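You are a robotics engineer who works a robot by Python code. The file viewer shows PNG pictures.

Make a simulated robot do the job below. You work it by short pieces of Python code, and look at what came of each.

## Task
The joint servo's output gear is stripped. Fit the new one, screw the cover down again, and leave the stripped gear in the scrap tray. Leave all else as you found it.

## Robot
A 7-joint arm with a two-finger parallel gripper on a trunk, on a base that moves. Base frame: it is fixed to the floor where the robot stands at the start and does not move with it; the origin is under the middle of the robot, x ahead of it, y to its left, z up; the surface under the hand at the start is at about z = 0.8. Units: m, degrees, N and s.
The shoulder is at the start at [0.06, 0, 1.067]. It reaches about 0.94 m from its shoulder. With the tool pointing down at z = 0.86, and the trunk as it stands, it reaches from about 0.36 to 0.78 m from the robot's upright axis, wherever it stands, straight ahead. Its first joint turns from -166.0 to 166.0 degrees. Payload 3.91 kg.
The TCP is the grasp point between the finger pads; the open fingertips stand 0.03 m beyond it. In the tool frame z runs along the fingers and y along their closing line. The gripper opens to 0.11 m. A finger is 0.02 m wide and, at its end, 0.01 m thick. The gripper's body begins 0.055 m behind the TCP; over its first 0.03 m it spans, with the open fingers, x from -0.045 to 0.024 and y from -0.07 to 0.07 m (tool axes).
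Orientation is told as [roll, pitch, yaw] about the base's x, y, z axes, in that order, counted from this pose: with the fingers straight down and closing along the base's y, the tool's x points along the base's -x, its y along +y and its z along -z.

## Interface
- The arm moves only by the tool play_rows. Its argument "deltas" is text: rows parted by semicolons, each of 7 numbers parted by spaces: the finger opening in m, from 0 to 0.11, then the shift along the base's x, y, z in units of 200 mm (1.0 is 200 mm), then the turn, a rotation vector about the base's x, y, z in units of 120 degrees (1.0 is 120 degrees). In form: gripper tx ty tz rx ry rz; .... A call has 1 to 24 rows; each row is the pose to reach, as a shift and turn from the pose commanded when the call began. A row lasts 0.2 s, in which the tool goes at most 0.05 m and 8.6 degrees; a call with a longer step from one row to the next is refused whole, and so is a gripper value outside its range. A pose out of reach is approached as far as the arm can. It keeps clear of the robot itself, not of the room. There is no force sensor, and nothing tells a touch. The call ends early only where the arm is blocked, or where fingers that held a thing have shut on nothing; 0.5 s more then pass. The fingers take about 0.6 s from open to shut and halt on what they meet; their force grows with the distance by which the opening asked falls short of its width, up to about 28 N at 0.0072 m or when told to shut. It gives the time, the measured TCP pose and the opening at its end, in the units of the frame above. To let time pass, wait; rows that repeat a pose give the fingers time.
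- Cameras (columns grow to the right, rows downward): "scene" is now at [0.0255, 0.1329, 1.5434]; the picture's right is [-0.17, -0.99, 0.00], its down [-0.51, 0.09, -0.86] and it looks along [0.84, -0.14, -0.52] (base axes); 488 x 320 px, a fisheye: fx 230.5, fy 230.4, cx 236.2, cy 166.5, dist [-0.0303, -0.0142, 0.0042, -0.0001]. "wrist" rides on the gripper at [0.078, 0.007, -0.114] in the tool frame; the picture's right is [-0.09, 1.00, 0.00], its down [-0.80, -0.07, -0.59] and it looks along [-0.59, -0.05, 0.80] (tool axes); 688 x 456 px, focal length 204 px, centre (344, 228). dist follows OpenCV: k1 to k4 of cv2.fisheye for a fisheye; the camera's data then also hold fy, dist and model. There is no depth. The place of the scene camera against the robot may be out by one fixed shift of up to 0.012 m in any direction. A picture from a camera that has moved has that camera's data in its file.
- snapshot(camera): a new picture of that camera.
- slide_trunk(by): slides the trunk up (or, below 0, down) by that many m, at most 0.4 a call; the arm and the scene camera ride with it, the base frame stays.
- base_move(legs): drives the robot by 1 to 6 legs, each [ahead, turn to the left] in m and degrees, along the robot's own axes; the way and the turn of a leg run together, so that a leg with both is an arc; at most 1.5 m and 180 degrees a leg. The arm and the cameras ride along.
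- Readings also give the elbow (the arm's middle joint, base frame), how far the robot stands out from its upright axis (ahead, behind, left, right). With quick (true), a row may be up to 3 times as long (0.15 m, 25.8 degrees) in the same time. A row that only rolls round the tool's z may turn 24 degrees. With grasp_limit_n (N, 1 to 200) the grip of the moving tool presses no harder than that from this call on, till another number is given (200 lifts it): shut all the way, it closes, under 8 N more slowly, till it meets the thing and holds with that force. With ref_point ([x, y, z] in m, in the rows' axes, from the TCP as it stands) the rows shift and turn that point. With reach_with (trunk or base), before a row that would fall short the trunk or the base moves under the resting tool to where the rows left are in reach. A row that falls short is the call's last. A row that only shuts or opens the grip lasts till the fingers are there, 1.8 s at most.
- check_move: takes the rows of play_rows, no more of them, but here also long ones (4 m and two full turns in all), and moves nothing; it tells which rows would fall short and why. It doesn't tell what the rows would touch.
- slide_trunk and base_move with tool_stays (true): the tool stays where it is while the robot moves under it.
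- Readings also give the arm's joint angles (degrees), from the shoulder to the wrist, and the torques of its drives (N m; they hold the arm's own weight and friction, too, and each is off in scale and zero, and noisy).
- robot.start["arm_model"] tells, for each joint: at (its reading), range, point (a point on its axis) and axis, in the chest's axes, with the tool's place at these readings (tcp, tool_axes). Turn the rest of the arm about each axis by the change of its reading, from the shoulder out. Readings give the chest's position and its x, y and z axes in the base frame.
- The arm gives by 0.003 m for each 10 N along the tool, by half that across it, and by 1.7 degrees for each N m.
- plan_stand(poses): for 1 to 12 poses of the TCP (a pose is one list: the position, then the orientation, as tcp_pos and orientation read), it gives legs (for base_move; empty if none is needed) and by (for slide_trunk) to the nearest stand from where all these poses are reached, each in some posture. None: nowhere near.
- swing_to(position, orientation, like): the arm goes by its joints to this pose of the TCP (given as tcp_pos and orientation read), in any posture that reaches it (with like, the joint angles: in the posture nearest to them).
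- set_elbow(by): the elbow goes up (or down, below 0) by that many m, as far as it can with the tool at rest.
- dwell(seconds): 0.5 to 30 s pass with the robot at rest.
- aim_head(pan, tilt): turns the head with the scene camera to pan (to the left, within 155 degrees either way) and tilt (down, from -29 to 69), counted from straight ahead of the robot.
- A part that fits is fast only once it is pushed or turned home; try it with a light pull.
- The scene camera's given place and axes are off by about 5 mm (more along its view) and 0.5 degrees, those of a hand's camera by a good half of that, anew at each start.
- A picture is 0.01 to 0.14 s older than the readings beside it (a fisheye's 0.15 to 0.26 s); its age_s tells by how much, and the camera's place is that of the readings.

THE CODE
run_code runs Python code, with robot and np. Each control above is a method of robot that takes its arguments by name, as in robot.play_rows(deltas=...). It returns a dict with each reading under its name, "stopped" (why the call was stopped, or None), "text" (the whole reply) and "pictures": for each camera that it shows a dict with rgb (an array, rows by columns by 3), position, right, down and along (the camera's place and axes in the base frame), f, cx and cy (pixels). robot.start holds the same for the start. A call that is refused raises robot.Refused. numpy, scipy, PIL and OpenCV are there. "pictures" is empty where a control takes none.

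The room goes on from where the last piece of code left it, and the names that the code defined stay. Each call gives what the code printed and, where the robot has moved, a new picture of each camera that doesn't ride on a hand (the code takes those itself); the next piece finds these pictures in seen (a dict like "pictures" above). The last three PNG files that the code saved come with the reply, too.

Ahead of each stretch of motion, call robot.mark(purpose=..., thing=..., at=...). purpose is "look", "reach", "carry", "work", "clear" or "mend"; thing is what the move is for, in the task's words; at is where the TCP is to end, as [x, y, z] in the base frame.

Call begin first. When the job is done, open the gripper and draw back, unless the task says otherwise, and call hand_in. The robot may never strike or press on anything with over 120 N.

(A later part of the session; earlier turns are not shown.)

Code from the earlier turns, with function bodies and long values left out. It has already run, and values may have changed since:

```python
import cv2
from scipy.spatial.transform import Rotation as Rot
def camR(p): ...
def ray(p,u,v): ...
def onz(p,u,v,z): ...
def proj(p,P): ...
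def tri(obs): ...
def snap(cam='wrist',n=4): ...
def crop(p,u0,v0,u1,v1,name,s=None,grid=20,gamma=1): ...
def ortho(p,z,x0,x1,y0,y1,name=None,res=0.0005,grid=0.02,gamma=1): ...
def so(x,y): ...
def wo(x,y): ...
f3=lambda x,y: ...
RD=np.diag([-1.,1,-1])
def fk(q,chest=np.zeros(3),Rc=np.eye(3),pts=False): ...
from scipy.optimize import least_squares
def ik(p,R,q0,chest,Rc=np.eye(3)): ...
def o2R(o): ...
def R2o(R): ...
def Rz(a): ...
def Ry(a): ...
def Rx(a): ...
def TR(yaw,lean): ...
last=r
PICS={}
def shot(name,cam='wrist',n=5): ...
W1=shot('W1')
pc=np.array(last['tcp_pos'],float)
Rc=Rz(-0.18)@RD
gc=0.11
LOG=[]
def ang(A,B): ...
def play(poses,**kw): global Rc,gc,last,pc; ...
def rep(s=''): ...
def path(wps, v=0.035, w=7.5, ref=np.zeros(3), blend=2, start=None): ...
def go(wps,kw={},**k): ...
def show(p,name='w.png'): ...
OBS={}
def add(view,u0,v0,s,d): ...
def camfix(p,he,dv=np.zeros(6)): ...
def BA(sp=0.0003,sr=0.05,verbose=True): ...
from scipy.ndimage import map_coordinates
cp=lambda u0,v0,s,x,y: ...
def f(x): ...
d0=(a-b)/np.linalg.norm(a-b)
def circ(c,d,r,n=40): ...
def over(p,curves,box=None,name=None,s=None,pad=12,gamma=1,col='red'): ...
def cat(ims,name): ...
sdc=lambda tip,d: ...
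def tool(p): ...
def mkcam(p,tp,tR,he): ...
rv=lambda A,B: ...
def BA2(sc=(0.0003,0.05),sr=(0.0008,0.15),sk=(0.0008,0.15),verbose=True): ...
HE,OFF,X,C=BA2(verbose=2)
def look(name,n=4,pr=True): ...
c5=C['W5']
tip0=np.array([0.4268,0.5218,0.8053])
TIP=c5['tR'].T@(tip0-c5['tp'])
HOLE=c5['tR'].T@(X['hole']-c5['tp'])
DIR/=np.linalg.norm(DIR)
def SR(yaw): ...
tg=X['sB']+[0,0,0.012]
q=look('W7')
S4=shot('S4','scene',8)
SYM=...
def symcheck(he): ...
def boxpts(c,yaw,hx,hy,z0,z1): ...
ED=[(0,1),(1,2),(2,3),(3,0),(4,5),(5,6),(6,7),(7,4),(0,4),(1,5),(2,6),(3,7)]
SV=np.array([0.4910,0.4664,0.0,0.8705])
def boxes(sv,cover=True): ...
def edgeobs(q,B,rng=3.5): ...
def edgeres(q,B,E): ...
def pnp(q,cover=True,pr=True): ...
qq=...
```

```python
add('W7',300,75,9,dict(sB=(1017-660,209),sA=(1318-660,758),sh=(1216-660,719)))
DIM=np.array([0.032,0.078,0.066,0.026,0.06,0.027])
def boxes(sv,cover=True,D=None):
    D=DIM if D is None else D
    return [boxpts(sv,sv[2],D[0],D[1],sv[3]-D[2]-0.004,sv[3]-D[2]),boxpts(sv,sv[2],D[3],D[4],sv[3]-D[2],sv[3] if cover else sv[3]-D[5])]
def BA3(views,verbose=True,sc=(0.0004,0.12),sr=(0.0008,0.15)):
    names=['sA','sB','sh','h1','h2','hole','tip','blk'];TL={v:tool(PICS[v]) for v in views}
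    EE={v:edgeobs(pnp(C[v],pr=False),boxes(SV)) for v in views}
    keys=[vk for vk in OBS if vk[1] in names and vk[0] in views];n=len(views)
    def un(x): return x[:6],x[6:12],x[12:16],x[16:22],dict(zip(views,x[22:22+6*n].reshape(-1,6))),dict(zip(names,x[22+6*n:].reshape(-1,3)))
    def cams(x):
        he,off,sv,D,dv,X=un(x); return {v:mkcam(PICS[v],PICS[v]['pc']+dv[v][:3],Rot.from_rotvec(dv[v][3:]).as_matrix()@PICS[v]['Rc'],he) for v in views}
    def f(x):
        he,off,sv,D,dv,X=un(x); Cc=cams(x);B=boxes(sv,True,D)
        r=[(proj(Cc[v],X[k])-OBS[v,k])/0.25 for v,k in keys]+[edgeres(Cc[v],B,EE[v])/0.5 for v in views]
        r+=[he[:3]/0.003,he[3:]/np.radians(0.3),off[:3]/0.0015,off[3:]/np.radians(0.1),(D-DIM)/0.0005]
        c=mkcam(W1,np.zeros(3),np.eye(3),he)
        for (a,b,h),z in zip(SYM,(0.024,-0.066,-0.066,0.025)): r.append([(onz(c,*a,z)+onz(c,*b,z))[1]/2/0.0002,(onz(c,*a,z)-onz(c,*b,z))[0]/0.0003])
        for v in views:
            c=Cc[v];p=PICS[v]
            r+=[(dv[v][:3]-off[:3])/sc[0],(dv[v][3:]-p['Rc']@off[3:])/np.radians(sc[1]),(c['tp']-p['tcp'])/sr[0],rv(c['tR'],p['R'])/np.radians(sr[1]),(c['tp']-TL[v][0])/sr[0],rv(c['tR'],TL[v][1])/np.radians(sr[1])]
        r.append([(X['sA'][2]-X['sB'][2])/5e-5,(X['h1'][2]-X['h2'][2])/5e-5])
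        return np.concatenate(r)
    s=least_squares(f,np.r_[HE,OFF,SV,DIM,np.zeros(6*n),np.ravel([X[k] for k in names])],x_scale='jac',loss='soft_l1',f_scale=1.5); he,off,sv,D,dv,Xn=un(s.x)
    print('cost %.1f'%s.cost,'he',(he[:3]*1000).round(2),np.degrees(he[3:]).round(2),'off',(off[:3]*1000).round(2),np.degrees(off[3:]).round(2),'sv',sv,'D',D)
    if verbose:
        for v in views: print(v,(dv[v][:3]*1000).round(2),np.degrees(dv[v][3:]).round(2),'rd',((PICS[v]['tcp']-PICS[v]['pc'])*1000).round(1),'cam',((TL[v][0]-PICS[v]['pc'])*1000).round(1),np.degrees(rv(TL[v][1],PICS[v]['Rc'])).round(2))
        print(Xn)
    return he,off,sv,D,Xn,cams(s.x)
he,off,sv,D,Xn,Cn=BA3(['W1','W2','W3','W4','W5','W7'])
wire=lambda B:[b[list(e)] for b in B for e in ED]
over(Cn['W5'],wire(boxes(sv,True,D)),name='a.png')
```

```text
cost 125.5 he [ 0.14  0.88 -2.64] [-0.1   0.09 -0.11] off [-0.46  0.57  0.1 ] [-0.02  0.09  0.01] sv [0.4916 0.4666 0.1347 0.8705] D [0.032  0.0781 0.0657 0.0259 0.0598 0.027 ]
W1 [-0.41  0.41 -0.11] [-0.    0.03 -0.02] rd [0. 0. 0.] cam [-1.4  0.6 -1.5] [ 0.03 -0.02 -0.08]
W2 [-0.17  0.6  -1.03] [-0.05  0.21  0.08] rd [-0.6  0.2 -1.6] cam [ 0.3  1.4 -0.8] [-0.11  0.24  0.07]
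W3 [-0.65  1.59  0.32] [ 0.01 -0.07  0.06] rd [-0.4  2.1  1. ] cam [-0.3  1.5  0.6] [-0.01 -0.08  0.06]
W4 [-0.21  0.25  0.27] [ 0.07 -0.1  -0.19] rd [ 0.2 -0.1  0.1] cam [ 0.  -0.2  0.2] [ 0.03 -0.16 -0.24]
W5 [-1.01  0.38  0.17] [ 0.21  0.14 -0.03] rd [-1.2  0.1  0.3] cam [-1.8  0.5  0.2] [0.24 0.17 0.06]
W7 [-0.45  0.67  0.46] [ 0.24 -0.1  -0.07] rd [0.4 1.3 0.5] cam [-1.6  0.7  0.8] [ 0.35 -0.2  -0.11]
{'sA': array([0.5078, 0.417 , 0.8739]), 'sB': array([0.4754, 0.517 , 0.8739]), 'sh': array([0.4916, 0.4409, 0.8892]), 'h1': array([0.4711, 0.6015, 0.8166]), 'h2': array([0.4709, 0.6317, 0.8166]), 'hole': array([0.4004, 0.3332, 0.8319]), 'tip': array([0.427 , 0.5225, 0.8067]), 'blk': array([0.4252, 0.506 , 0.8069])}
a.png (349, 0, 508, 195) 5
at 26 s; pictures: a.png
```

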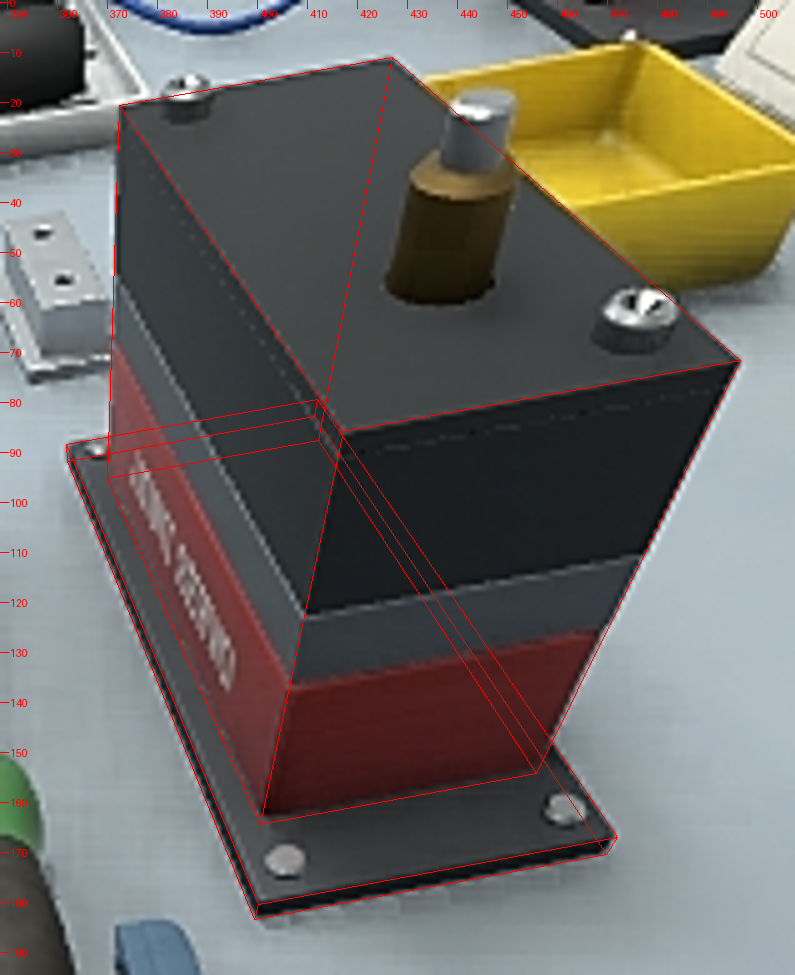

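```python
HE,OFF,SV,DIM=he,off,sv,D; X.update(Xn); C.update(Cn)
def look(name,n=4,pr=True,cover=True,fit=True):
    p=shot(name,'wrist',n); p['pc']=pc.copy();p['Rc']=Rc.copy(); tp,tR=tool(p)
    q=mkcam(p,(tp+p['tcp'])/2,Rot.from_matrix([tR,p['R']]).mean().as_matrix(),HE)
    if fit:
        try: q=pnp(q,cover,pr)
        except Exception as e: print('no pnp',e)
    C[name]=q
    if pr: print(name,'true-cmd mm',((q['tp']-pc)*1000).round(1),'deg',np.degrees(rv(q['tR'],Rc)).round(2))
    return q
def pnp(q,cover=True,pr=True):
    B=boxes(SV,cover);tp,tR=q['tp'],q['tR'];x=np.zeros(7)
    mk=lambda x:mkcam(q,tp+x[:3],Rot.from_rotvec(x[3:6]).as_matrix()@tR,HE)
    for it in range(2):
        E=edgeobs(mk(x),B,4.5-it*1.3)
        s=least_squares(lambda x:np.r_[(edgeres(mk(x),B,E)-x[6])/0.5,x[:3]/0.0004,x[3:6]/np.radians(0.07),x[6]/0.2],x,x_scale=[.001]*6+[.1],loss='soft_l1');x=s.x
    if pr: print('pnp n',len(E),'rms %.2f'%(s.fun[:len(E)].std()*.5),(x[:3]*1000).round(2),np.degrees(x[3:6]).round(2),end=' ')
    return mk(x)
c5=C['W5'];tip0=np.array([0.4271,0.5218,0.8052])
rng_=np.linalg.norm(tip0-c5['position']); CT=mkcam(W1,np.zeros(3),np.eye(3),HE)
print(c5['tR'].T@(tip0-c5['tp']),c5['tR'].T@d0)
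TIP=CT['position']+ray(CT,339.2,102.4)*rng_; DIR=c5['tR'].T@d0; DIR[1]=TIP[1]/0.165; DIR[0]-=0.003; DIR/=np.linalg.norm(DIR); print(TIP,DIR)
tipw=lambda q:q['tp']+q['tR']@TIP
q=C['W7']; e=tipw(q)-(pc+Rc@TIP); print('tip err',e*1000,(tipw(q)-X['sB'])*1000)
tg=X['sB']+[0,0,0.001]-e
robot.mark(purpose='work',thing='left cover screw',at=list(tg-SR(-97)@TIP))
go([(tg,SR(-97),0,0.005)],ref=TIP)
q=look('W8'); print('tip-screw',(tipw(q)-X['sB'])*1000)
def tipview(q,S,s=14): return over(q,[circ(tipw(q)-q['tR']@DIR*0.0035,q['tR']@DIR,0.003),circ(S,[0,0,1],0.0048)],box=(320,80,360,130),s=s)
cat([tipview(C['W7'],X['sB']),tipview(q,X['sB'])],'a.png')
```

```text
[0.0531 0.0008 0.1672] [0.3459 0.0001 0.9383]
[0.0533 0.0008 0.1672] [0.3432 0.0048 0.9392]
tip err [-0.1359  1.4177  0.4275] [-0.0482  0.3772 12.3004]
 t 27.6 tcp [0.4755, 0.5238, 1.0502] [-0.5, -20.0, -96.9] w 0.0327 err mm [-1.   1.   0.4] deg [ 0.1   0.18 -0.02] q [-12.7, 20.7, 18.5, 104.9, -23.3, 70.2, 138.5] tau [-0.27, -16.58, 1.29, -7.62, -0.24, 0.47, 0.04]
pnp n 94 rms 0.27 [ 0.65 -0.74  0.22] [-0.08 -0.04 -0.  ] W8 true-cmd mm [0.1 0.7 0. ] deg [ 0.05  0.12 -0.03]
tip-screw [-0.0963 -0.5898  0.6099]
at 28 s; pictures: scene, a.png
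```

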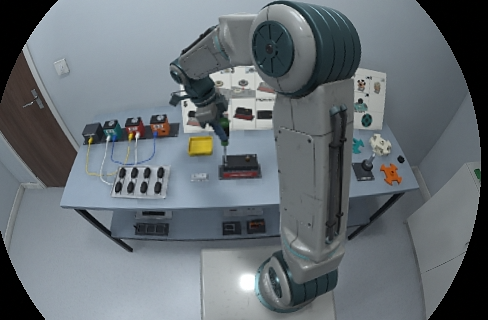

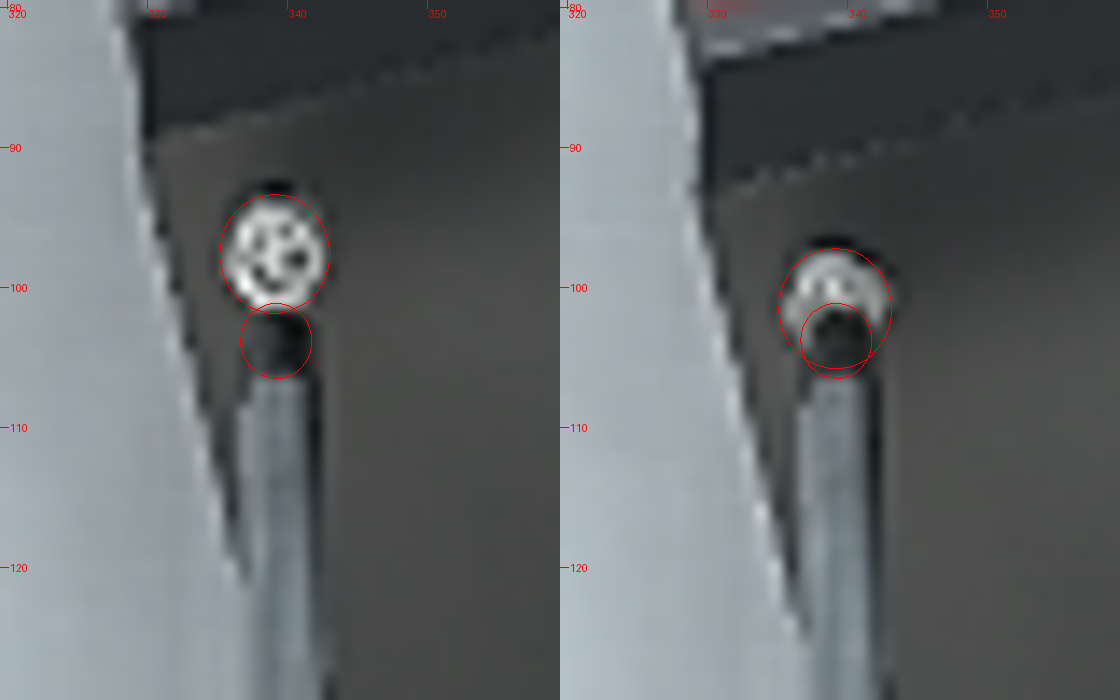

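```python
CH=np.array([0.006,0.375,1.0665]);RCH=Rz(-0.18)
def jac(q):
    q=np.array(q,float);p0,R0=fk(q,CH,RCH);J=np.zeros((6,7))
    for i in range(7):
        d=q.copy();d[i]+=0.01;p,R=fk(d,CH,RCH);J[:,i]=np.r_[p-p0,rv(R,R0)]/np.radians(0.01)
    return J
def greg(q):
    q=np.array(q,float)
    def h(q):
        p,R,P=fk(q,CH,RCH,True);return np.r_[P[3,2],P[5,2],p[2],R[2,0]*.1]
    return np.array([(h(q+np.eye(7)[i]*.01)-h(q))/np.radians(.01) for i in range(7)])
FREE=[PICS[v]['rd'] for v in ['W1','W2','W3','W4','W5','W7','W8']]
SW=np.array([.4,.5,.4,.35,.06,.08,.03])
GM=np.linalg.lstsq(np.vstack([greg(r['joint angles'])/SW[:,None] for r in FREE]),np.concatenate([np.array(r['joint torques'])/SW for r in FREE]),rcond=None)[0]
def force(r=None,ref=None):
    r=r or last;q=r['joint angles'];dt=np.array(r['joint torques'])-greg(q)@GM;J=jac(q);a=o2R(r['orientation'])@(TIP if ref is None else ref)
    Jp=J[:3]+np.cross(J[3:].T,a).T;A=-np.c_[Jp.T,J[5]]
    return np.linalg.lstsq(A/SW[:,None],dt/SW,rcond=None)[0].round(2)
for r in FREE: print((np.array(r['joint torques'])-greg(r['joint angles'])@GM).round(2),force(r))
tg=pc+Rc@TIP+[0,0.0007,-0.005]
go([(tg+[0,0,0.004],Rc,0,0.002),(tg,Rc,0,0.002)],ref=TIP)
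q=look('W9'); print('tip-screw',(tipw(q)-X['sB'])*1000,'F',force())
cat([tipview(C['W8'],X['sB']),tipview(q,X['sB'])],'a.png')
```

```text
[ 0.37 -0.06 -0.02  0.08 -0.03  0.07  0.02] [ 0.13  0.19 -0.16  0.03]
[ 0.11 -0.1   0.27  0.45 -0.    0.02 -0.02] [ 0.16 -0.06  0.39 -0.02]
[ 0.53 -0.04  0.33  0.11 -0.07 -0.03 -0.04] [ 0.03  0.21  0.14 -0.04]
[ 0.22  0.32  0.1  -0.3   0.03  0.06 -0.01] [-0.18  0.36 -0.3  -0.05]
[ 0.1  -0.02  0.03 -0.02  0.05 -0.09 -0.04] [-0.59 -0.01  0.25 -0.15]
[ 0.01 -0.33  0.3   0.21  0.06  0.09  0.  ] [ 0.3  -0.06 -0.39  0.02]
[-0.27  0.01  0.25 -0.43  0.03  0.13  0.04] [ 0.19 -0.09 -1.12  0.05]
 t 28.7 tcp [0.4772, 0.5238, 1.0466] [-0.4, -20.2, -96.9] w 0.0327 err mm [0.7 0.3 1.8] deg [-0.11  0.11  0.01] q [-13.0, 21.1, 18.3, 105.0, -23.6, 69.8, 138.8] tau [-0.56, -13.34, 0.9, -6.05, 0.0, -0.18, 0.06]
pnp n 94 rms 0.28 [-0.35  0.36 -0.05] [ 0.04  0.04 -0.02] W9 true-cmd mm [-0.   0.5  2. ] deg [-0.12  0.13  0.  ]
tip-screw [-0.3203 -0.5574 -2.455 ] F [-0.44 -0.19  6.53  0.04]
at 29 s; pictures: scene, a.png
```

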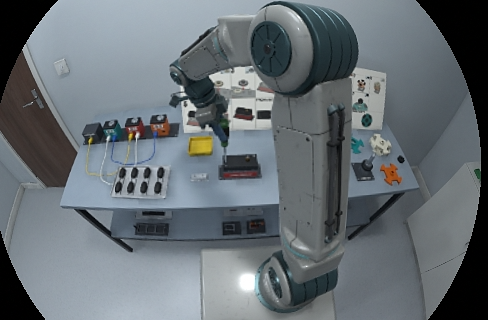

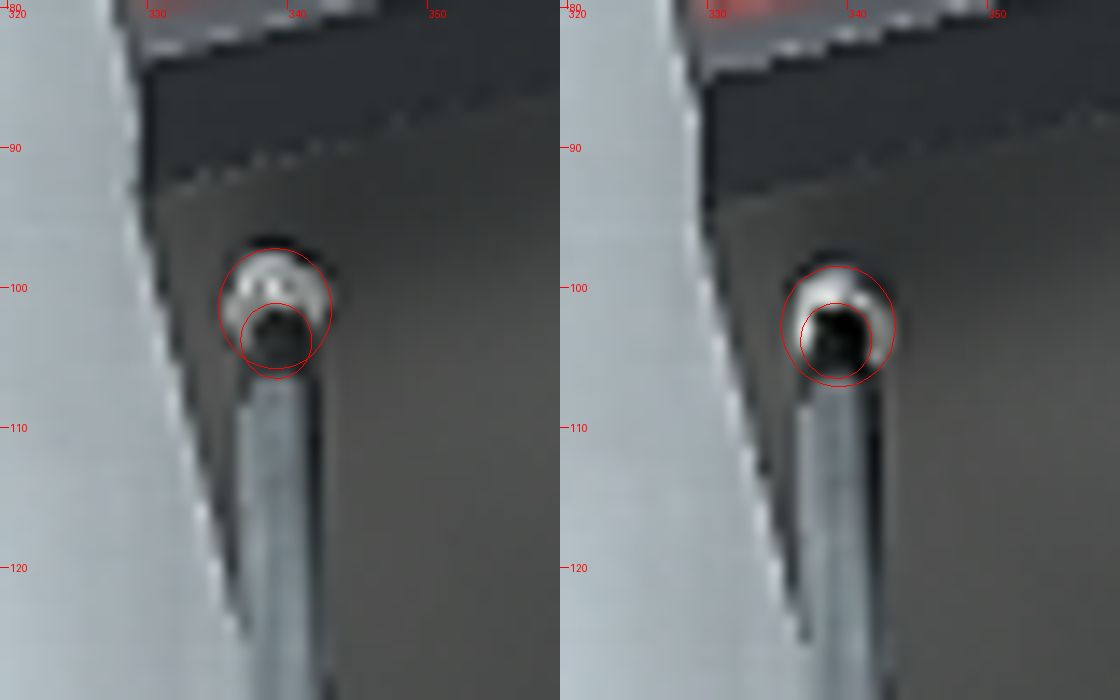

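```python
yaw=-97.
def turn(to,dz=0,step=8.0,dxy=(0,0),**kw):
    global yaw
    t0=pc+Rc@TIP;n=int(np.ceil(abs(to-yaw)/step));P=[]
    for s in np.linspace(0,1,n+1)[1:]:
        R=SR(yaw+(to-yaw)*s);P.append((t0+np.r_[dxy,dz]*s-R@TIP,R,0))
    ok=play(P,**kw);yaw=to;return ok
cnt=[10]
def st(S,cover=True):
    cnt[0]+=1;q=look('W%d'%cnt[0],n=3,pr=False,cover=cover);F=force()
    print('W%d t %.1f yaw %.0f'%(cnt[0],last['clock'],yaw),'tip-S',((tipw(q)-S)*1000).round(1),'cmd-S',((pc+Rc@TIP-S)*1000).round(1),'F',F,'rot',np.degrees(rv(q['tR'],Rc)).round(2),'w',last['width'],'j7',last['joint angles'][6]);q['F']=F;return q
ims=[]
turn(-82,-0.001,step=5);q=st(X['sB']);ims.append(over(q,[],box=(310,85,370,250),s=6))
if abs(q['F'][3])<0.6:
    turn(-52);q=st(X['sB']);ims.append(over(q,[],box=(310,85,370,250),s=6))
cat(ims,'a.png')
```

```text
W11 t 29.8 yaw -82 tip-S [ 0.1 -0.6 -2.2] cmd-S [ 0.1 -0.7 -5.4] F [-0.62 -0.07  7.97  0.03] rot [-0.03 -0.09 -0.2 ] w 0.0327 j7 128.7
W12 t 31.1 yaw -52 tip-S [ 0.6 -0.6 -2.4] cmd-S [ 0.1 -0.7 -5.4] F [-0.   -0.03  5.74  0.06] rot [-0.05 -0.3   0.01] w 0.0326 j7 104.2
at 31 s; pictures: scene, a.png
```

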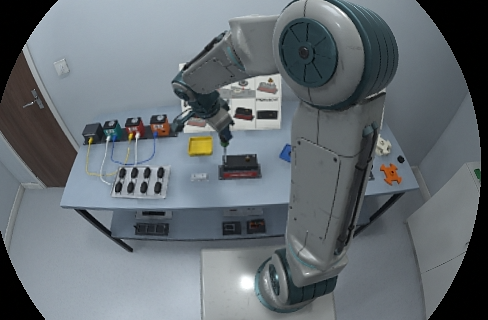

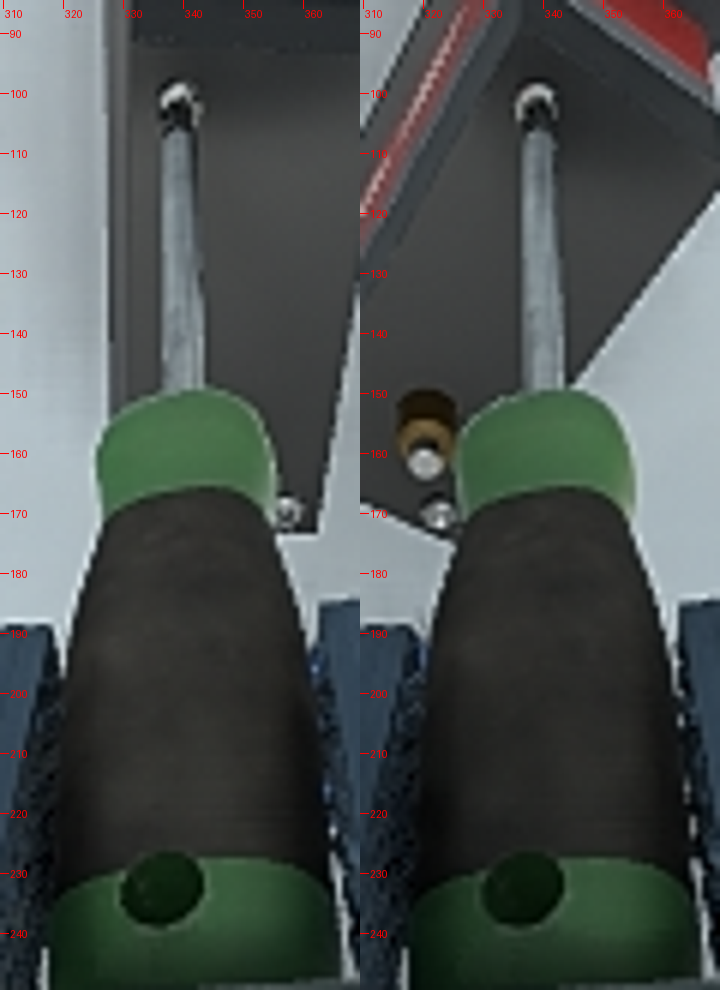

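```python
ims=[]
turn(60);q=st(X['sB']);ims.append(over(q,[],box=(310,85,370,250),s=6));rep()
turn(173);q=st(X['sB']);ims.append(over(q,[],box=(310,85,370,250),s=6));rep()
cat(ims,'a.png')
```

```text
W13 t 34.5 yaw 60 tip-S [-0.5  0.7 -2.6] cmd-S [ 0.1 -0.7 -5.4] F [-0.26  0.65  7.68  0.06] rot [0.4  0.2  0.07] w 0.0326 j7 -53.2
 t 34.5 tcp [0.4724, 0.5087, 1.046] [0.0, -20.3, 60.0] w 0.0326 err mm [ 0.6 -1.2  2.2] deg [0.33 0.13 0.05] q [34.6, 11.4, 50.5, 123.0, 9.9, 35.9, -53.2] tau [-0.06, -7.77, 1.15, -4.86, -0.25, 0.0, 0.04]
W14 t 37.8 yaw 173 tip-S [-0.1 -1.6 -1.6] cmd-S [ 0.1 -0.7 -5.4] F [ 0.76 -1.11 11.19 -0.02] rot [-0.32 -0.25 -0.11] w 0.0326 j7 -131.2
 t 37.8 tcp [0.4834, 0.5157, 1.0478] [0.0, -19.8, 173.0] w 0.0326 err mm [0.6 0.4 4. ] deg [-0.31 -0.24  0.05] q [28.8, 39.4, 64.4, 98.9, -22.3, 79.5, -131.2] tau [-0.55, -13.1, 4.28, -3.64, 0.17, -0.33, -0.08]
at 38 s; pictures: scene, a.png
```

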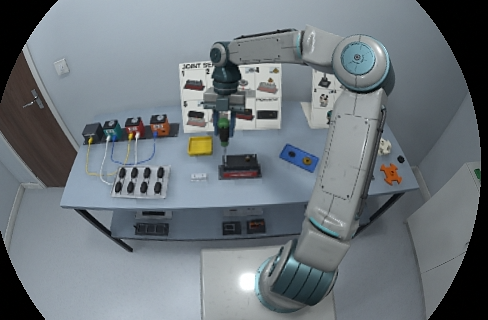

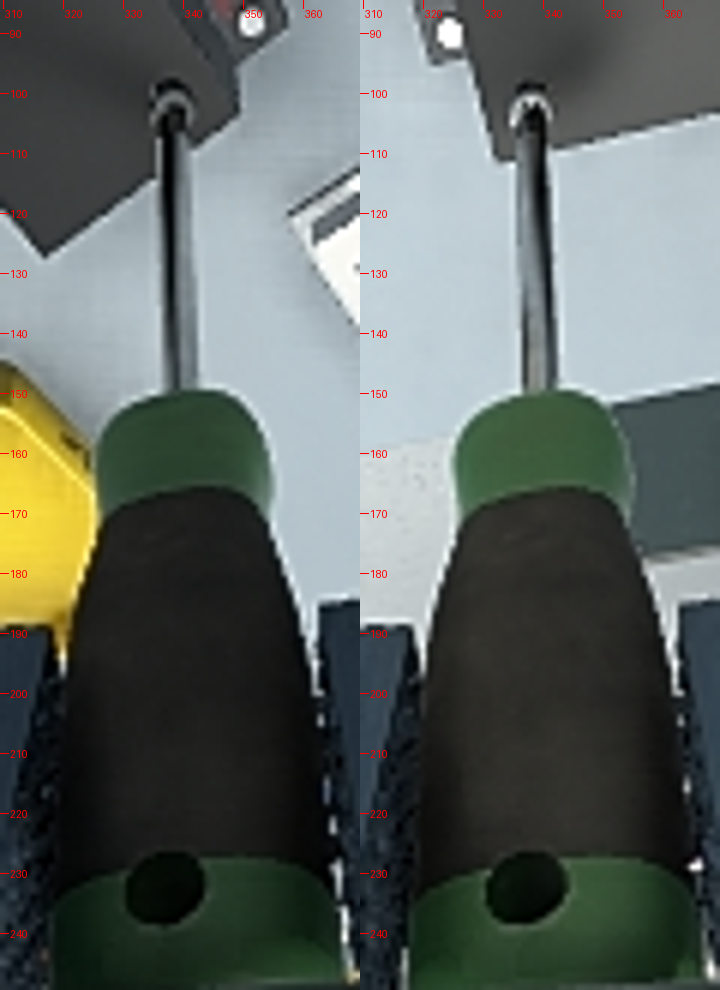

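```python
def rows_(poses): return ';'.join('%.5f '%g+' '.join('%.6f'%v for v in np.r_[(p-pc)/0.2,np.degrees(rv(R,Rc))/120]) for p,R,g in poses)
t0=pc+Rc@TIP
print(robot.check_move(deltas=rows_([(t0-SR(y)@TIP,SR(y),0) for y in range(181,270,8)]))['text'])
turn(213,0.0005);q=st(X['sB']);rep();ims=[tipview(q,X['sB'])]
t0=pc+Rc@TIP
go([(t0+[0,0,0.015],Rc,0,0.008)],ref=TIP,blend=1);q=st(X['sB']);ims.append(tipview(q,X['sB']));ims.append(tipview(C['W7'],X['sB']))
cat(ims,'a.png')
S=X['sB'];cat([ortho(C[v],S[2],S[0]-.015,S[0]+.015,S[1]-.015,S[1]+.015,res=0.00006,grid=0.005) for v in ('W7','W%d'%cnt[0],'W2')],'b.png')
```

```text
would fall short: row 11, 12 (row 11: joint 6, 7 at its end (1 is at the shoulder); short by 0.001 m and 7.0 degrees; another posture of the arm reaches the last pose; with reach_with the robot looks for a place from which the rows are in reach)
W15 t 39.2 yaw 213 tip-S [ 0.8 -1.3 -1.2] cmd-S [ 0.1 -0.7 -4.9] F [ 1.18 -0.26 10.49  0.01] rot [-0.17 -0.34 -0.2 ] w 0.0326 j7 -158.2
 t 39.2 tcp [0.4813, 0.52, 1.0479] [0.1, -19.9, -147.3] w 0.0326 err mm [-0.4 -0.2  3.6] deg [-0.22 -0.35 -0.22] q [24.8, 44.1, 70.2, 97.8, -36.2, 89.0, -158.2] tau [0.21, -13.77, 4.75, -3.41, 0.3, -0.17, -0.04]
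 t 40.2 tcp [0.4819, 0.5196, 1.0576] [-0.5, -20.1, -146.8] w 0.0326 err mm [ 0.2 -0.6 -1.7] deg [0.15 0.13 0.08] q [25.2, 43.4, 70.9, 96.9, -35.2, 90.3, -158.9] tau [0.12, -17.42, 6.26, -6.19, 0.13, 0.45, 0.02]
W16 t 40.2 yaw 213 tip-S [-1.3 -0.3  8.5] cmd-S [ 0.1 -0.7 10.1] F [-0.09  0.15 -0.18  0.02] rot [ 0.15  0.14 -0.05] w 0.0326 j7 -158.9
at 40 s; pictures: scene, a.png, b.png
```

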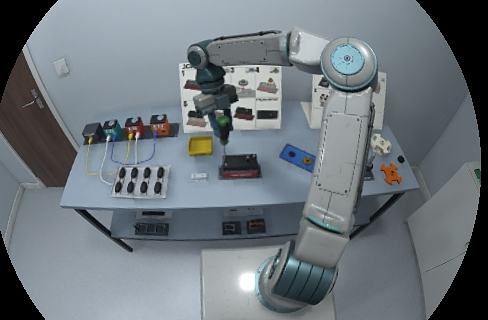

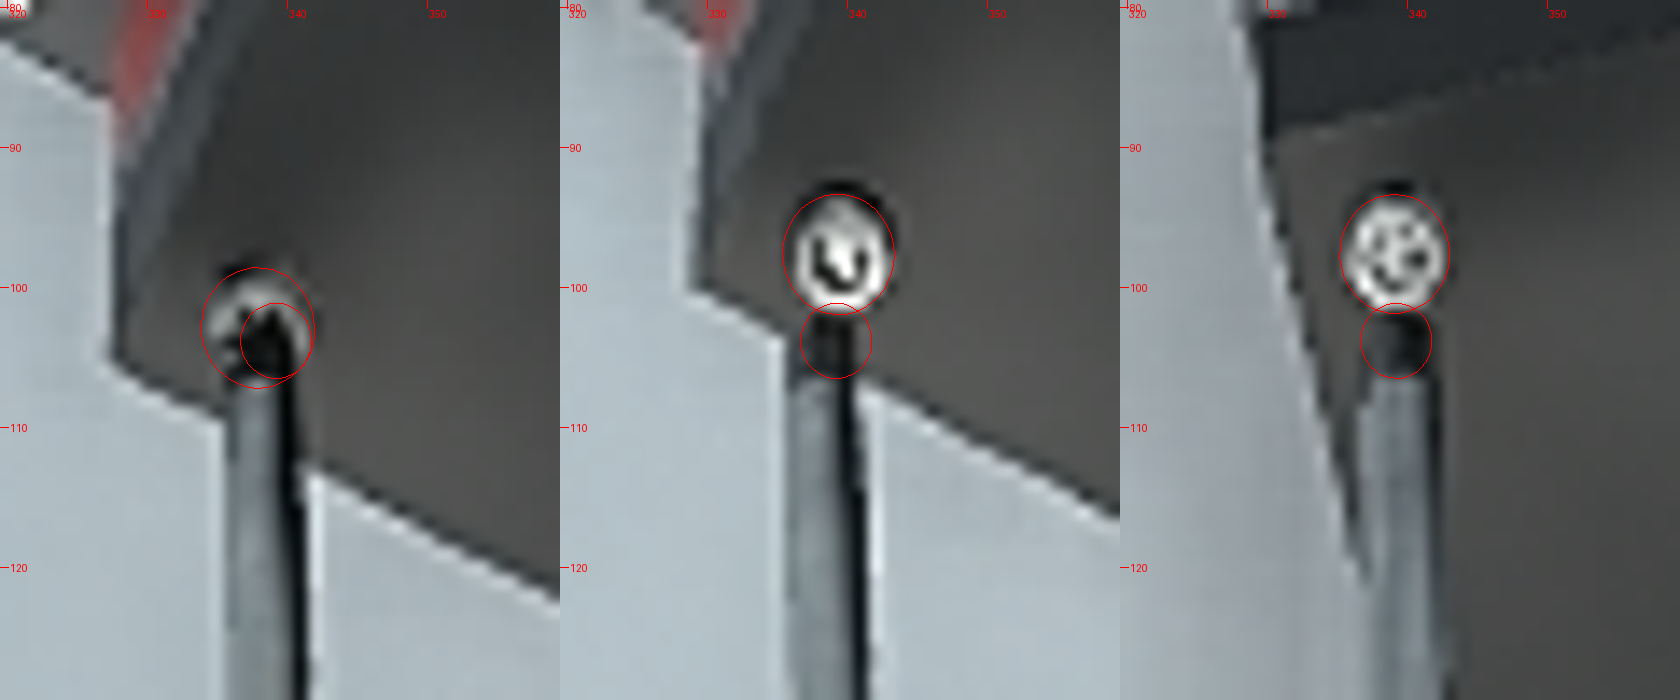

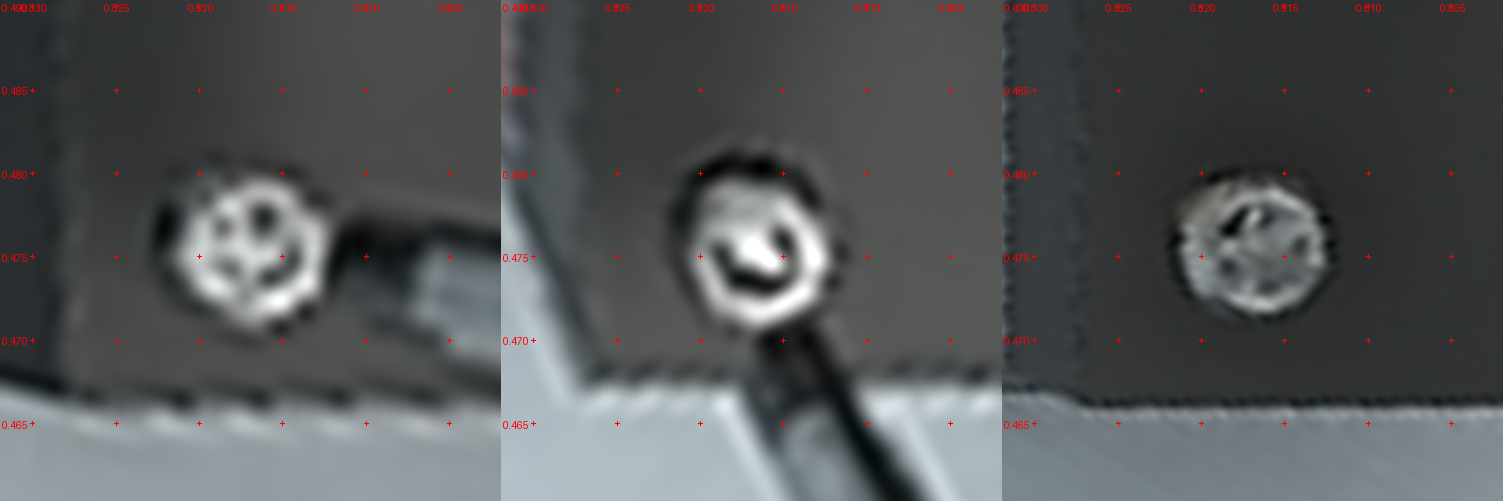

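```python
def feat(q):
    a=q['rgb'].astype(float);g=(a[...,1]-(a[...,0]+a[...,2])/2)/(a[...,1]+10)
    m=np.clip((g[140:176,315:365]-0.12)/0.12,0,1);vv,uu=np.mgrid[140:176,315:365]
    m2=np.clip((g[220:248,312:372]-0.12)/0.12,0,1)*np.clip((a[220:248,312:372,1]/np.median(a[238:245,345:355,1])-0.5)/0.2,0,1);v2,u2=np.mgrid[220:248,312:372]
    h=np.clip((0.7-a[233:243,322:350,1]/np.median(a[241:246,325:347,1]))/0.25,0,1);v3,u3=np.mgrid[233:243,322:350]
    return np.array([(m*uu).sum()/m.sum(),(m*vv).sum()/m.sum(),m.sum(),(h*u3).sum()/h.sum(),h.sum(0).max()]).round(2)
for v in ['W6','W7','W8','W9','W11','W12','W13','W14','W15','W16']: print(v,feat(C[v]),(C[v]['tR'].T@(X['sB']+[0,0,tipw(C[v])[2]-X['sB'][2]]-C[v]['tp'])*1000).round(1))
TIP[1]=0.0;DIR[1]=0;DIR/=np.linalg.norm(DIR)
t0=pc+Rc@TIP
print(robot.check_move(deltas=rows_([(t0-SR(y)@TIP,SR(y),0) for y in np.linspace(213,-147,21)[1:]]))['text'])
```

```text
W6 [340.48 159.64 445.32 335.99   6.52] [ 54.   49.6 168.6]
W7 [340.14 159.61 438.71 335.17   6.08] [ 52.9   0.9 167.4]
W8 [340.19 159.63 440.   334.66   6.  ] [ 53.8   0.8 167. ]
W9 [340.21 159.64 438.98 335.59   6.  ] [ 53.8   1.  167. ]
W11 [339.95 159.66 437.18 336.06   5.6 ] [ 53.8   0.8 167. ]
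W12 [339.99 159.61 434.26 335.67   6.  ] [ 54.1   0.7 166.9]
W13 [332.22 161.45 625.22 335.66   6.  ] [ 53.6   0.1 167.1]
W14 [339.42 159.61 418.98 335.99   6.  ] [ 53.2  -0.8 167.2]
W15 [338.54 159.9  452.8  336.41   6.  ] [ 53.3  -0.7 167.2]
W16 [338.57 159.76 457.28 336.42   6.  ] [ 54.5   1.2 166.8]
would fall short: row 11, 12, 13, 14, 15, 16, 17, 18 (row 11: joint 6, 7 at its end (1 is at the shoulder); short by 0.001 m and 120.0 degrees; another posture of the arm reaches the last pose; with reach_with the robot looks for a place from which the rows are in reach)
at 40 s; pictures: scene
```

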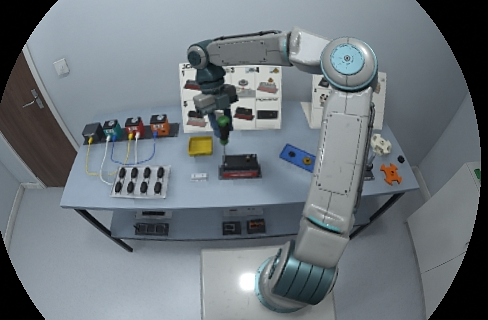

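```python
def rows_(poses):
    out=[];prev=np.zeros(3)
    for p,R,g in poses:
        r=np.degrees(rv(R,Rc));n=np.linalg.norm(r)
        ax=r/n if n>1e-4 else prev/max(np.linalg.norm(prev),1e-9)
        r=min((r+k*360*ax for k in (0,-1,1)),key=lambda c:np.linalg.norm(c-prev));prev=r
        out.append('%.5f '%g+' '.join('%.6f'%v for v in np.r_[(p-pc)/0.2,r/120]))
    return ';'.join(out)
def play(poses,**kw):
    global pc,Rc,gc,last
    m=int(np.ceil(len(poses)/np.ceil(len(poses)/24)))
    for k in range(0,len(poses),m):
        ch=poses[k:k+m]
        last=robot.play_rows(deltas=rows_(ch),**kw)
        pc,Rc,gc=np.array(ch[-1][0]),np.array(ch[-1][1]),ch[-1][2]
        LOG.append((pc.copy(),Rc.copy(),{k:v for k,v in last.items() if k!='pictures'}))
        if last['stopped']:
            print('STOPPED',last['text']); pc=np.array(last['tcp_pos'],float);Rc=o2R(last['orientation']); raise RuntimeError('stopped')
    return True
DIR=Rc.T@np.array([0,0,-1.]); print(DIR,ang(SR(213),Rc))
P=[(t0-SR(y)@TIP,SR(y),0) for y in np.linspace(213,-147,21)[1:]]
print(robot.check_move(deltas=rows_(P))['text'])
```

```text
[0.3432 0.0048 0.9392] 2.196732099291875e-14
every row is in reach
at 40 s; pictures: scene
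```

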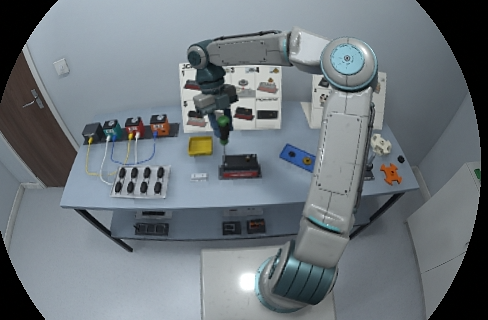

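```python
TIP[1]=-0.0003;DIR[1]=-0.002;DIR/=np.linalg.norm(DIR)
CO=np.array([0.0004,-0.0006,0])
def ease(n,a=2.):
    w=np.minimum(1,np.minimum(np.arange(n)+.7,n-np.arange(n)-.3)/a);return np.cumsum(w)/w.sum()
def rewind(to,S,zup,zend):
    # lift the bit, swing to yaw 'to' and come down to zend (heights from S)
    global yaw
    t0=pc+Rc@TIP;T=S+CO;P=[]
    if t0[2]<T[2]+zup-0.002: P.append((np.r_[t0[:2],T[2]+zup-0.001]-Rc@TIP,Rc,0))
    n=min(22,int(np.ceil(abs(to-yaw)/18))+2)
    for i,s in enumerate(ease(n)):
        R=SR(yaw+(to-yaw)*s);P.append((T+[0,0,zup]-R@TIP,R,0))
    P.append((T+[0,0,zend]-R@TIP,R,0))
    play(P,quick=True);yaw=to
def seat(S,z,dxy=(0,0)):
    t0=pc+Rc@TIP;t1=np.r_[t0[:2]+dxy,S[2]+z]
    play([(np.r_[t1[:2],t0[2]+(t1[2]-t0[2])*s]-Rc@TIP,Rc,0) for s in (0.3,0.7,1)])
S=X['sB']
robot.mark(purpose='work',thing='left cover screw',at=list(S-SR(213)@TIP))
rewind(-147,S,0.009,0.003);q=st(S);ims=[tipview(q,S,10)];rep()
e=(tipw(q)-S)[:2]
if np.linalg.norm(e)<0.003:
    seat(S,-0.0042,-e*0.6);q=st(S);ims.append(tipview(q,S,10))
    if tipw(q)[2]-S[2]<-0.0005:
        turn(33,0.0004,dxy=e*0.6,step=8.2);q=st(S);ims.append(tipview(q,S,10))
        turn(213,0.0006,step=8.2);q=st(S);ims.append(tipview(q,S,10))
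cat(ims,'a.png')
```

```text
W17 t 45.2 yaw -147 tip-S [-1.  -1.3  3.1] cmd-S [ 0.4 -0.6  3. ] F [-0.04  0.27  1.14 -0.06] rot [-0.14  0.09  0.02] w 0.0326 j7 172.6
 t 45.2 tcp [0.4805, 0.5208, 1.0518] [0.1, -20.2, -147.1] w 0.0326 err mm [-1.4  0.4 -0.4] deg [-0.05  0.12 -0.09] q [-15.5, 24.6, 7.8, 97.3, -7.0, 78.3, 172.6] tau [0.04, -17.65, 0.69, -7.04, -0.18, 0.39, -0.04]
W18 t 46.1 yaw -147 tip-S [-0.8 -1.  -1.4] cmd-S [ 1.   0.2 -4.2] F [-0.17 -0.27  9.99 -0.02] rot [-0.29  0.14  0.11] w 0.0326 j7 172.7
W19 t 51.0 yaw 33 tip-S [-0.   0.9 -0.6] cmd-S [ 0.4 -0.6 -3.8] F [-0.78  0.18  7.6  -0.05] rot [ 0.02  0.3  -0.15] w 0.0326 j7 -19.7
W20 t 56.2 yaw 213 tip-S [ 0.9 -1.1 -1.1] cmd-S [ 0.4 -0.6 -3.2] F [ 0.89  0.26  6.63 -0.05] rot [ 0.   -0.3   0.19] w 0.0329 j7 -164.5
at 56 s; pictures: scene, a.png
```

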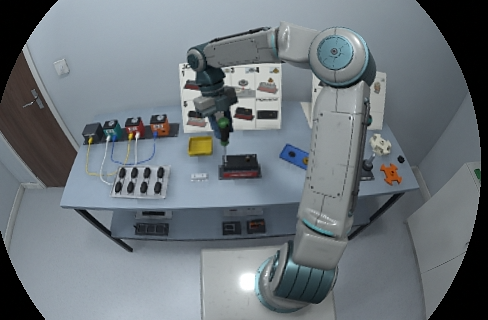

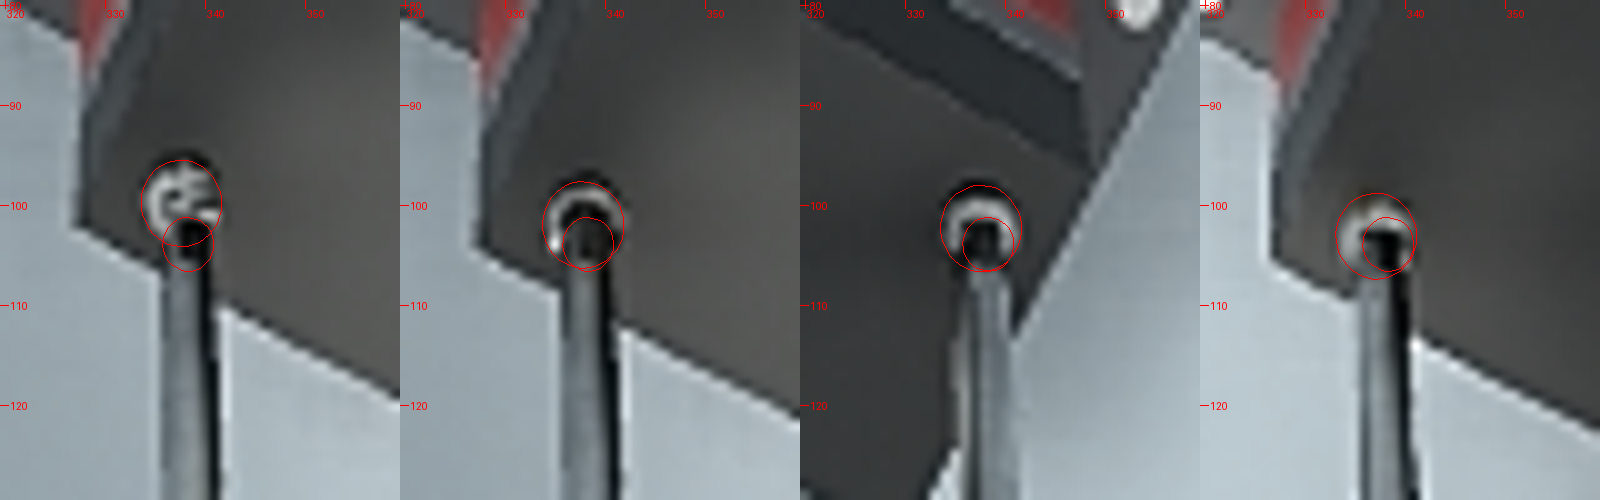

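```python
cat([over(C[v],sdc(tipw(C[v]),C[v]['tR']@DIR),box=(312,85,372,250),s=6) for v in ['W15','W18','W19','W20']],'a.png')
for v in ['W15','W17','W18','W19','W20']: print(v,feat(C[v]),np.array(C[v]['rd']['tcp_pos'])-C[v]['pc'],tool(PICS[v])[0]-C[v]['pc'])
```

```text
W15 [338.54 159.9  452.8  336.41   6.  ] [-0.0004 -0.0002  0.0036] [-0.0001  0.0003  0.0039]
W17 [338.39 159.16 455.81 336.54   6.  ] [-0.0014  0.0004 -0.0004] [-0.0011  0.0007  0.0003]
W18 [338.34 159.2  455.99 336.58   6.  ] [-0.0006 -0.0003  0.0023] [-0.0019 -0.0001  0.0032]
W19 [345.12 161.39 578.08 336.07   5.48] [0.0009 0.0005 0.0031] [0.0006 0.0019 0.0037]
W20 [338.2  159.5  442.79 336.96   5.  ] [0.0011 0.0001 0.0022] [-0.0001 -0.0005  0.0016]
at 56 s; pictures: a.png
```

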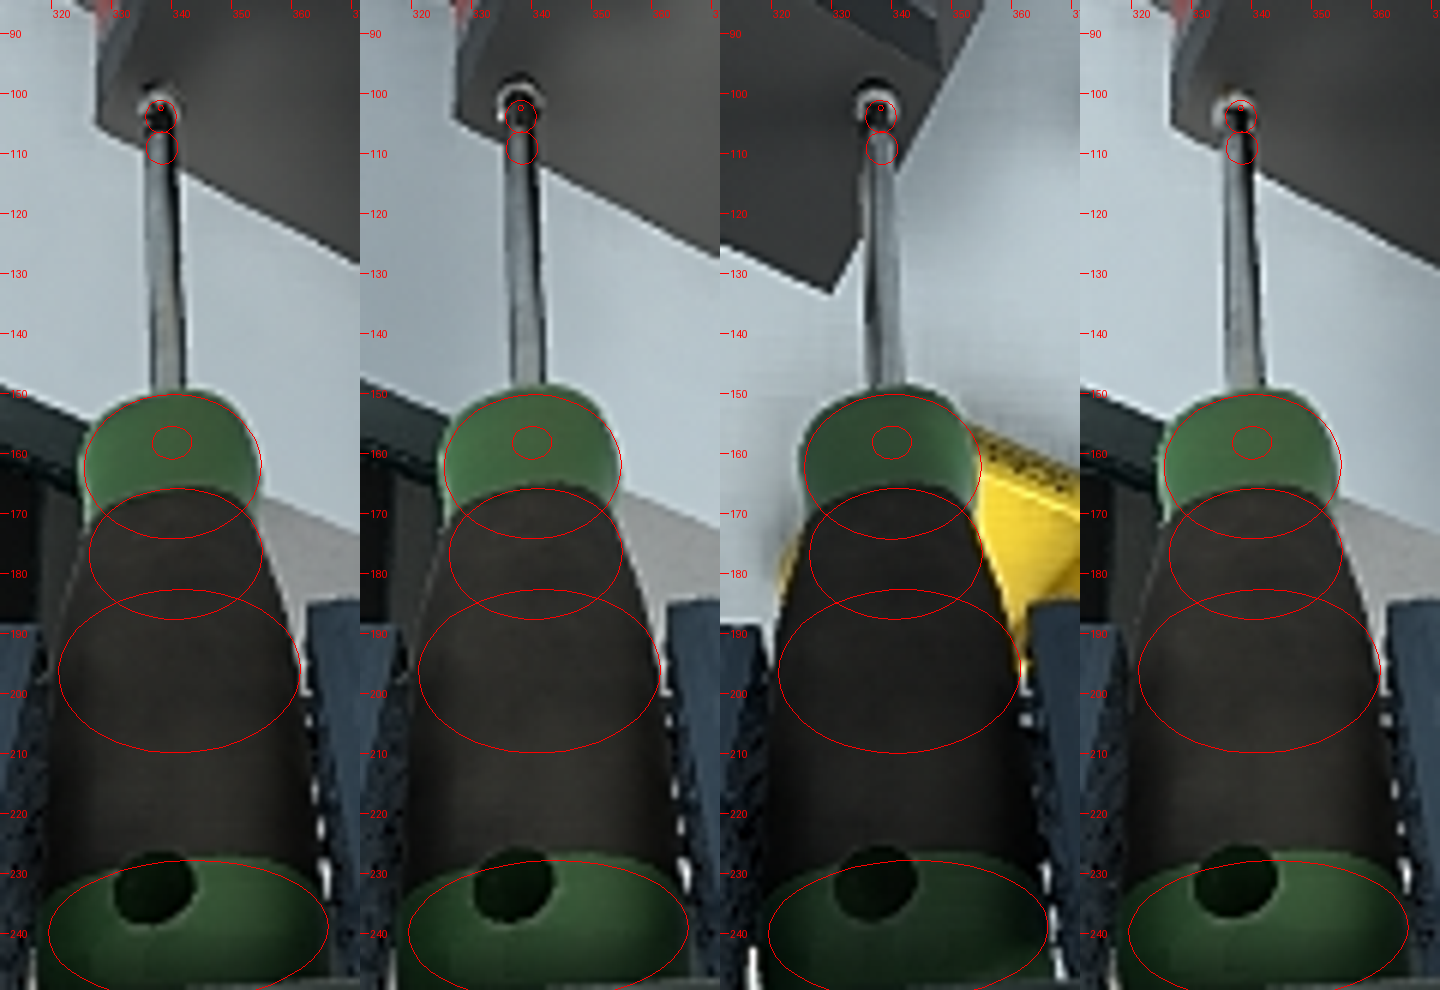

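```python
t0=pc+Rc@TIP
go([(t0+[0,0,0.022],Rc,0,0.005)],ref=TIP,blend=1);q=st(S)
S5=shot('S5','scene',8)
cat([tipview(q,S),over(S5,[],box=(205,135,265,185),s=14)],'a.png')
```

```text
t 57.6 tcp [0.4804, 0.521, 1.0676] [0.2, -20.0, -146.9] w 0.0329 err mm [-1.5  0.6 -0.4] deg [-0.02 -0.1   0.15] q [20.8, 36.5, 61.2, 96.2, -29.0, 87.5, -165.3] tau [-0.07, -17.22, 5.31, -6.9, 0.08, 0.51, -0.01]
W21 t 57.6 yaw 213 tip-S [-0.2 -1.2 18.1] cmd-S [ 0.4 -0.6 18.8] F [-0.1   0.07 -1.02 -0.02] rot [-0.08 -0.17  0.11] w 0.0329 j7 -165.3
at 58 s; pictures: scene, a.png
```

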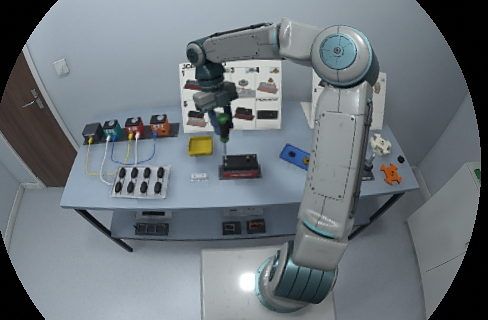

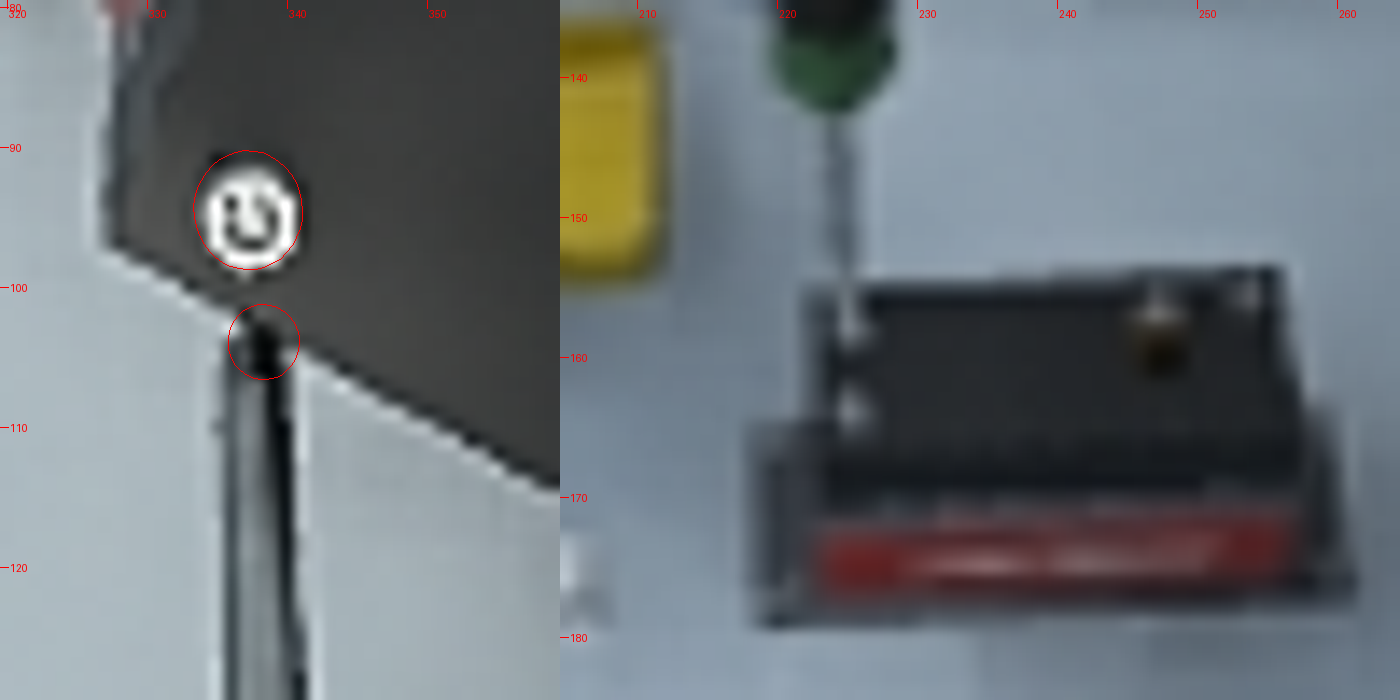

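```python
TIP=TIP+DIR*0.0004; TIP[1]=-0.0008
def drive(to,dz,dxy=(0,0),step=16):
    global yaw
    t0=pc+Rc@TIP;n=min(24,int(np.ceil(abs(to-yaw)/step))+1);P=[]
    for s in ease(n):
        R=SR(yaw+(to-yaw)*s);P.append((t0+np.r_[np.array(dxy)*min(1,3*s),dz*s]-R@TIP,R,0))
    play(P,quick=True);yaw=to
def lift(dz):
    t0=pc+Rc@TIP;play([(t0+[0,0,dz*s]-Rc@TIP,Rc,0) for s in (0.2,0.6,1)])
def unstroke(S,h,y0=-145,y1=215):
    # h: how far the head has risen so far
    ims=[]
    if yaw!=y0: rewind(y0,S,h+0.009,h+0.002)
    q=st(S);e=(tipw(q)-S)[:2];ims.append(tipview(q,S+[0,0,h],10))
    assert np.linalg.norm(e)<0.0035
    seat(S,h-0.0050,-e*0.7);q=st(S);ims.append(tipview(q,S+[0,0,h],10))
    assert q['F'][2]<15
    drive(y1,0.0008,e*0.7);q=st(S);ims.append(tipview(q,S+[0,0,h+0.0008],10))
    lift(0.016);q=st(S);ims.append(tipview(q,S+[0,0,h+0.0008],10));cat(ims,'a.png');return q
q=unstroke(S,0.0014)
```

```text
W22 t 62.7 yaw -145 tip-S [-1.1 -0.4  2.6] cmd-S [ 0.4 -0.6  3.4] F [-0.17 -0.03 -0.21 -0.04] rot [0.03 0.18 0.17] w 0.0329 j7 168.9
W23 t 63.5 yaw -145 tip-S [-0.1 -1.  -0.8] cmd-S [ 1.2 -0.3 -3.6] F [-0.31 -0.53  7.58 -0.04] rot [-0.06  0.21  0.2 ] w 0.0329 j7 169.0
W24 t 68.8 yaw 215 tip-S [ 0.9 -0.9 -0.3] cmd-S [ 0.4 -0.6 -2.8] F [0.53 0.34 8.95 0.03] rot [ 0.04 -0.12 -0.15] w 0.0325 j7 -167.9
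W25 t 69.9 yaw 215 tip-S [-0.9 -1.4 12.8] cmd-S [ 0.4 -0.6 13.2] F [ 0.1   0.05 -0.83  0.  ] rot [-0.19  0.11 -0.08] w 0.0325 j7 -166.3
at 70 s; pictures: scene, a.png
```

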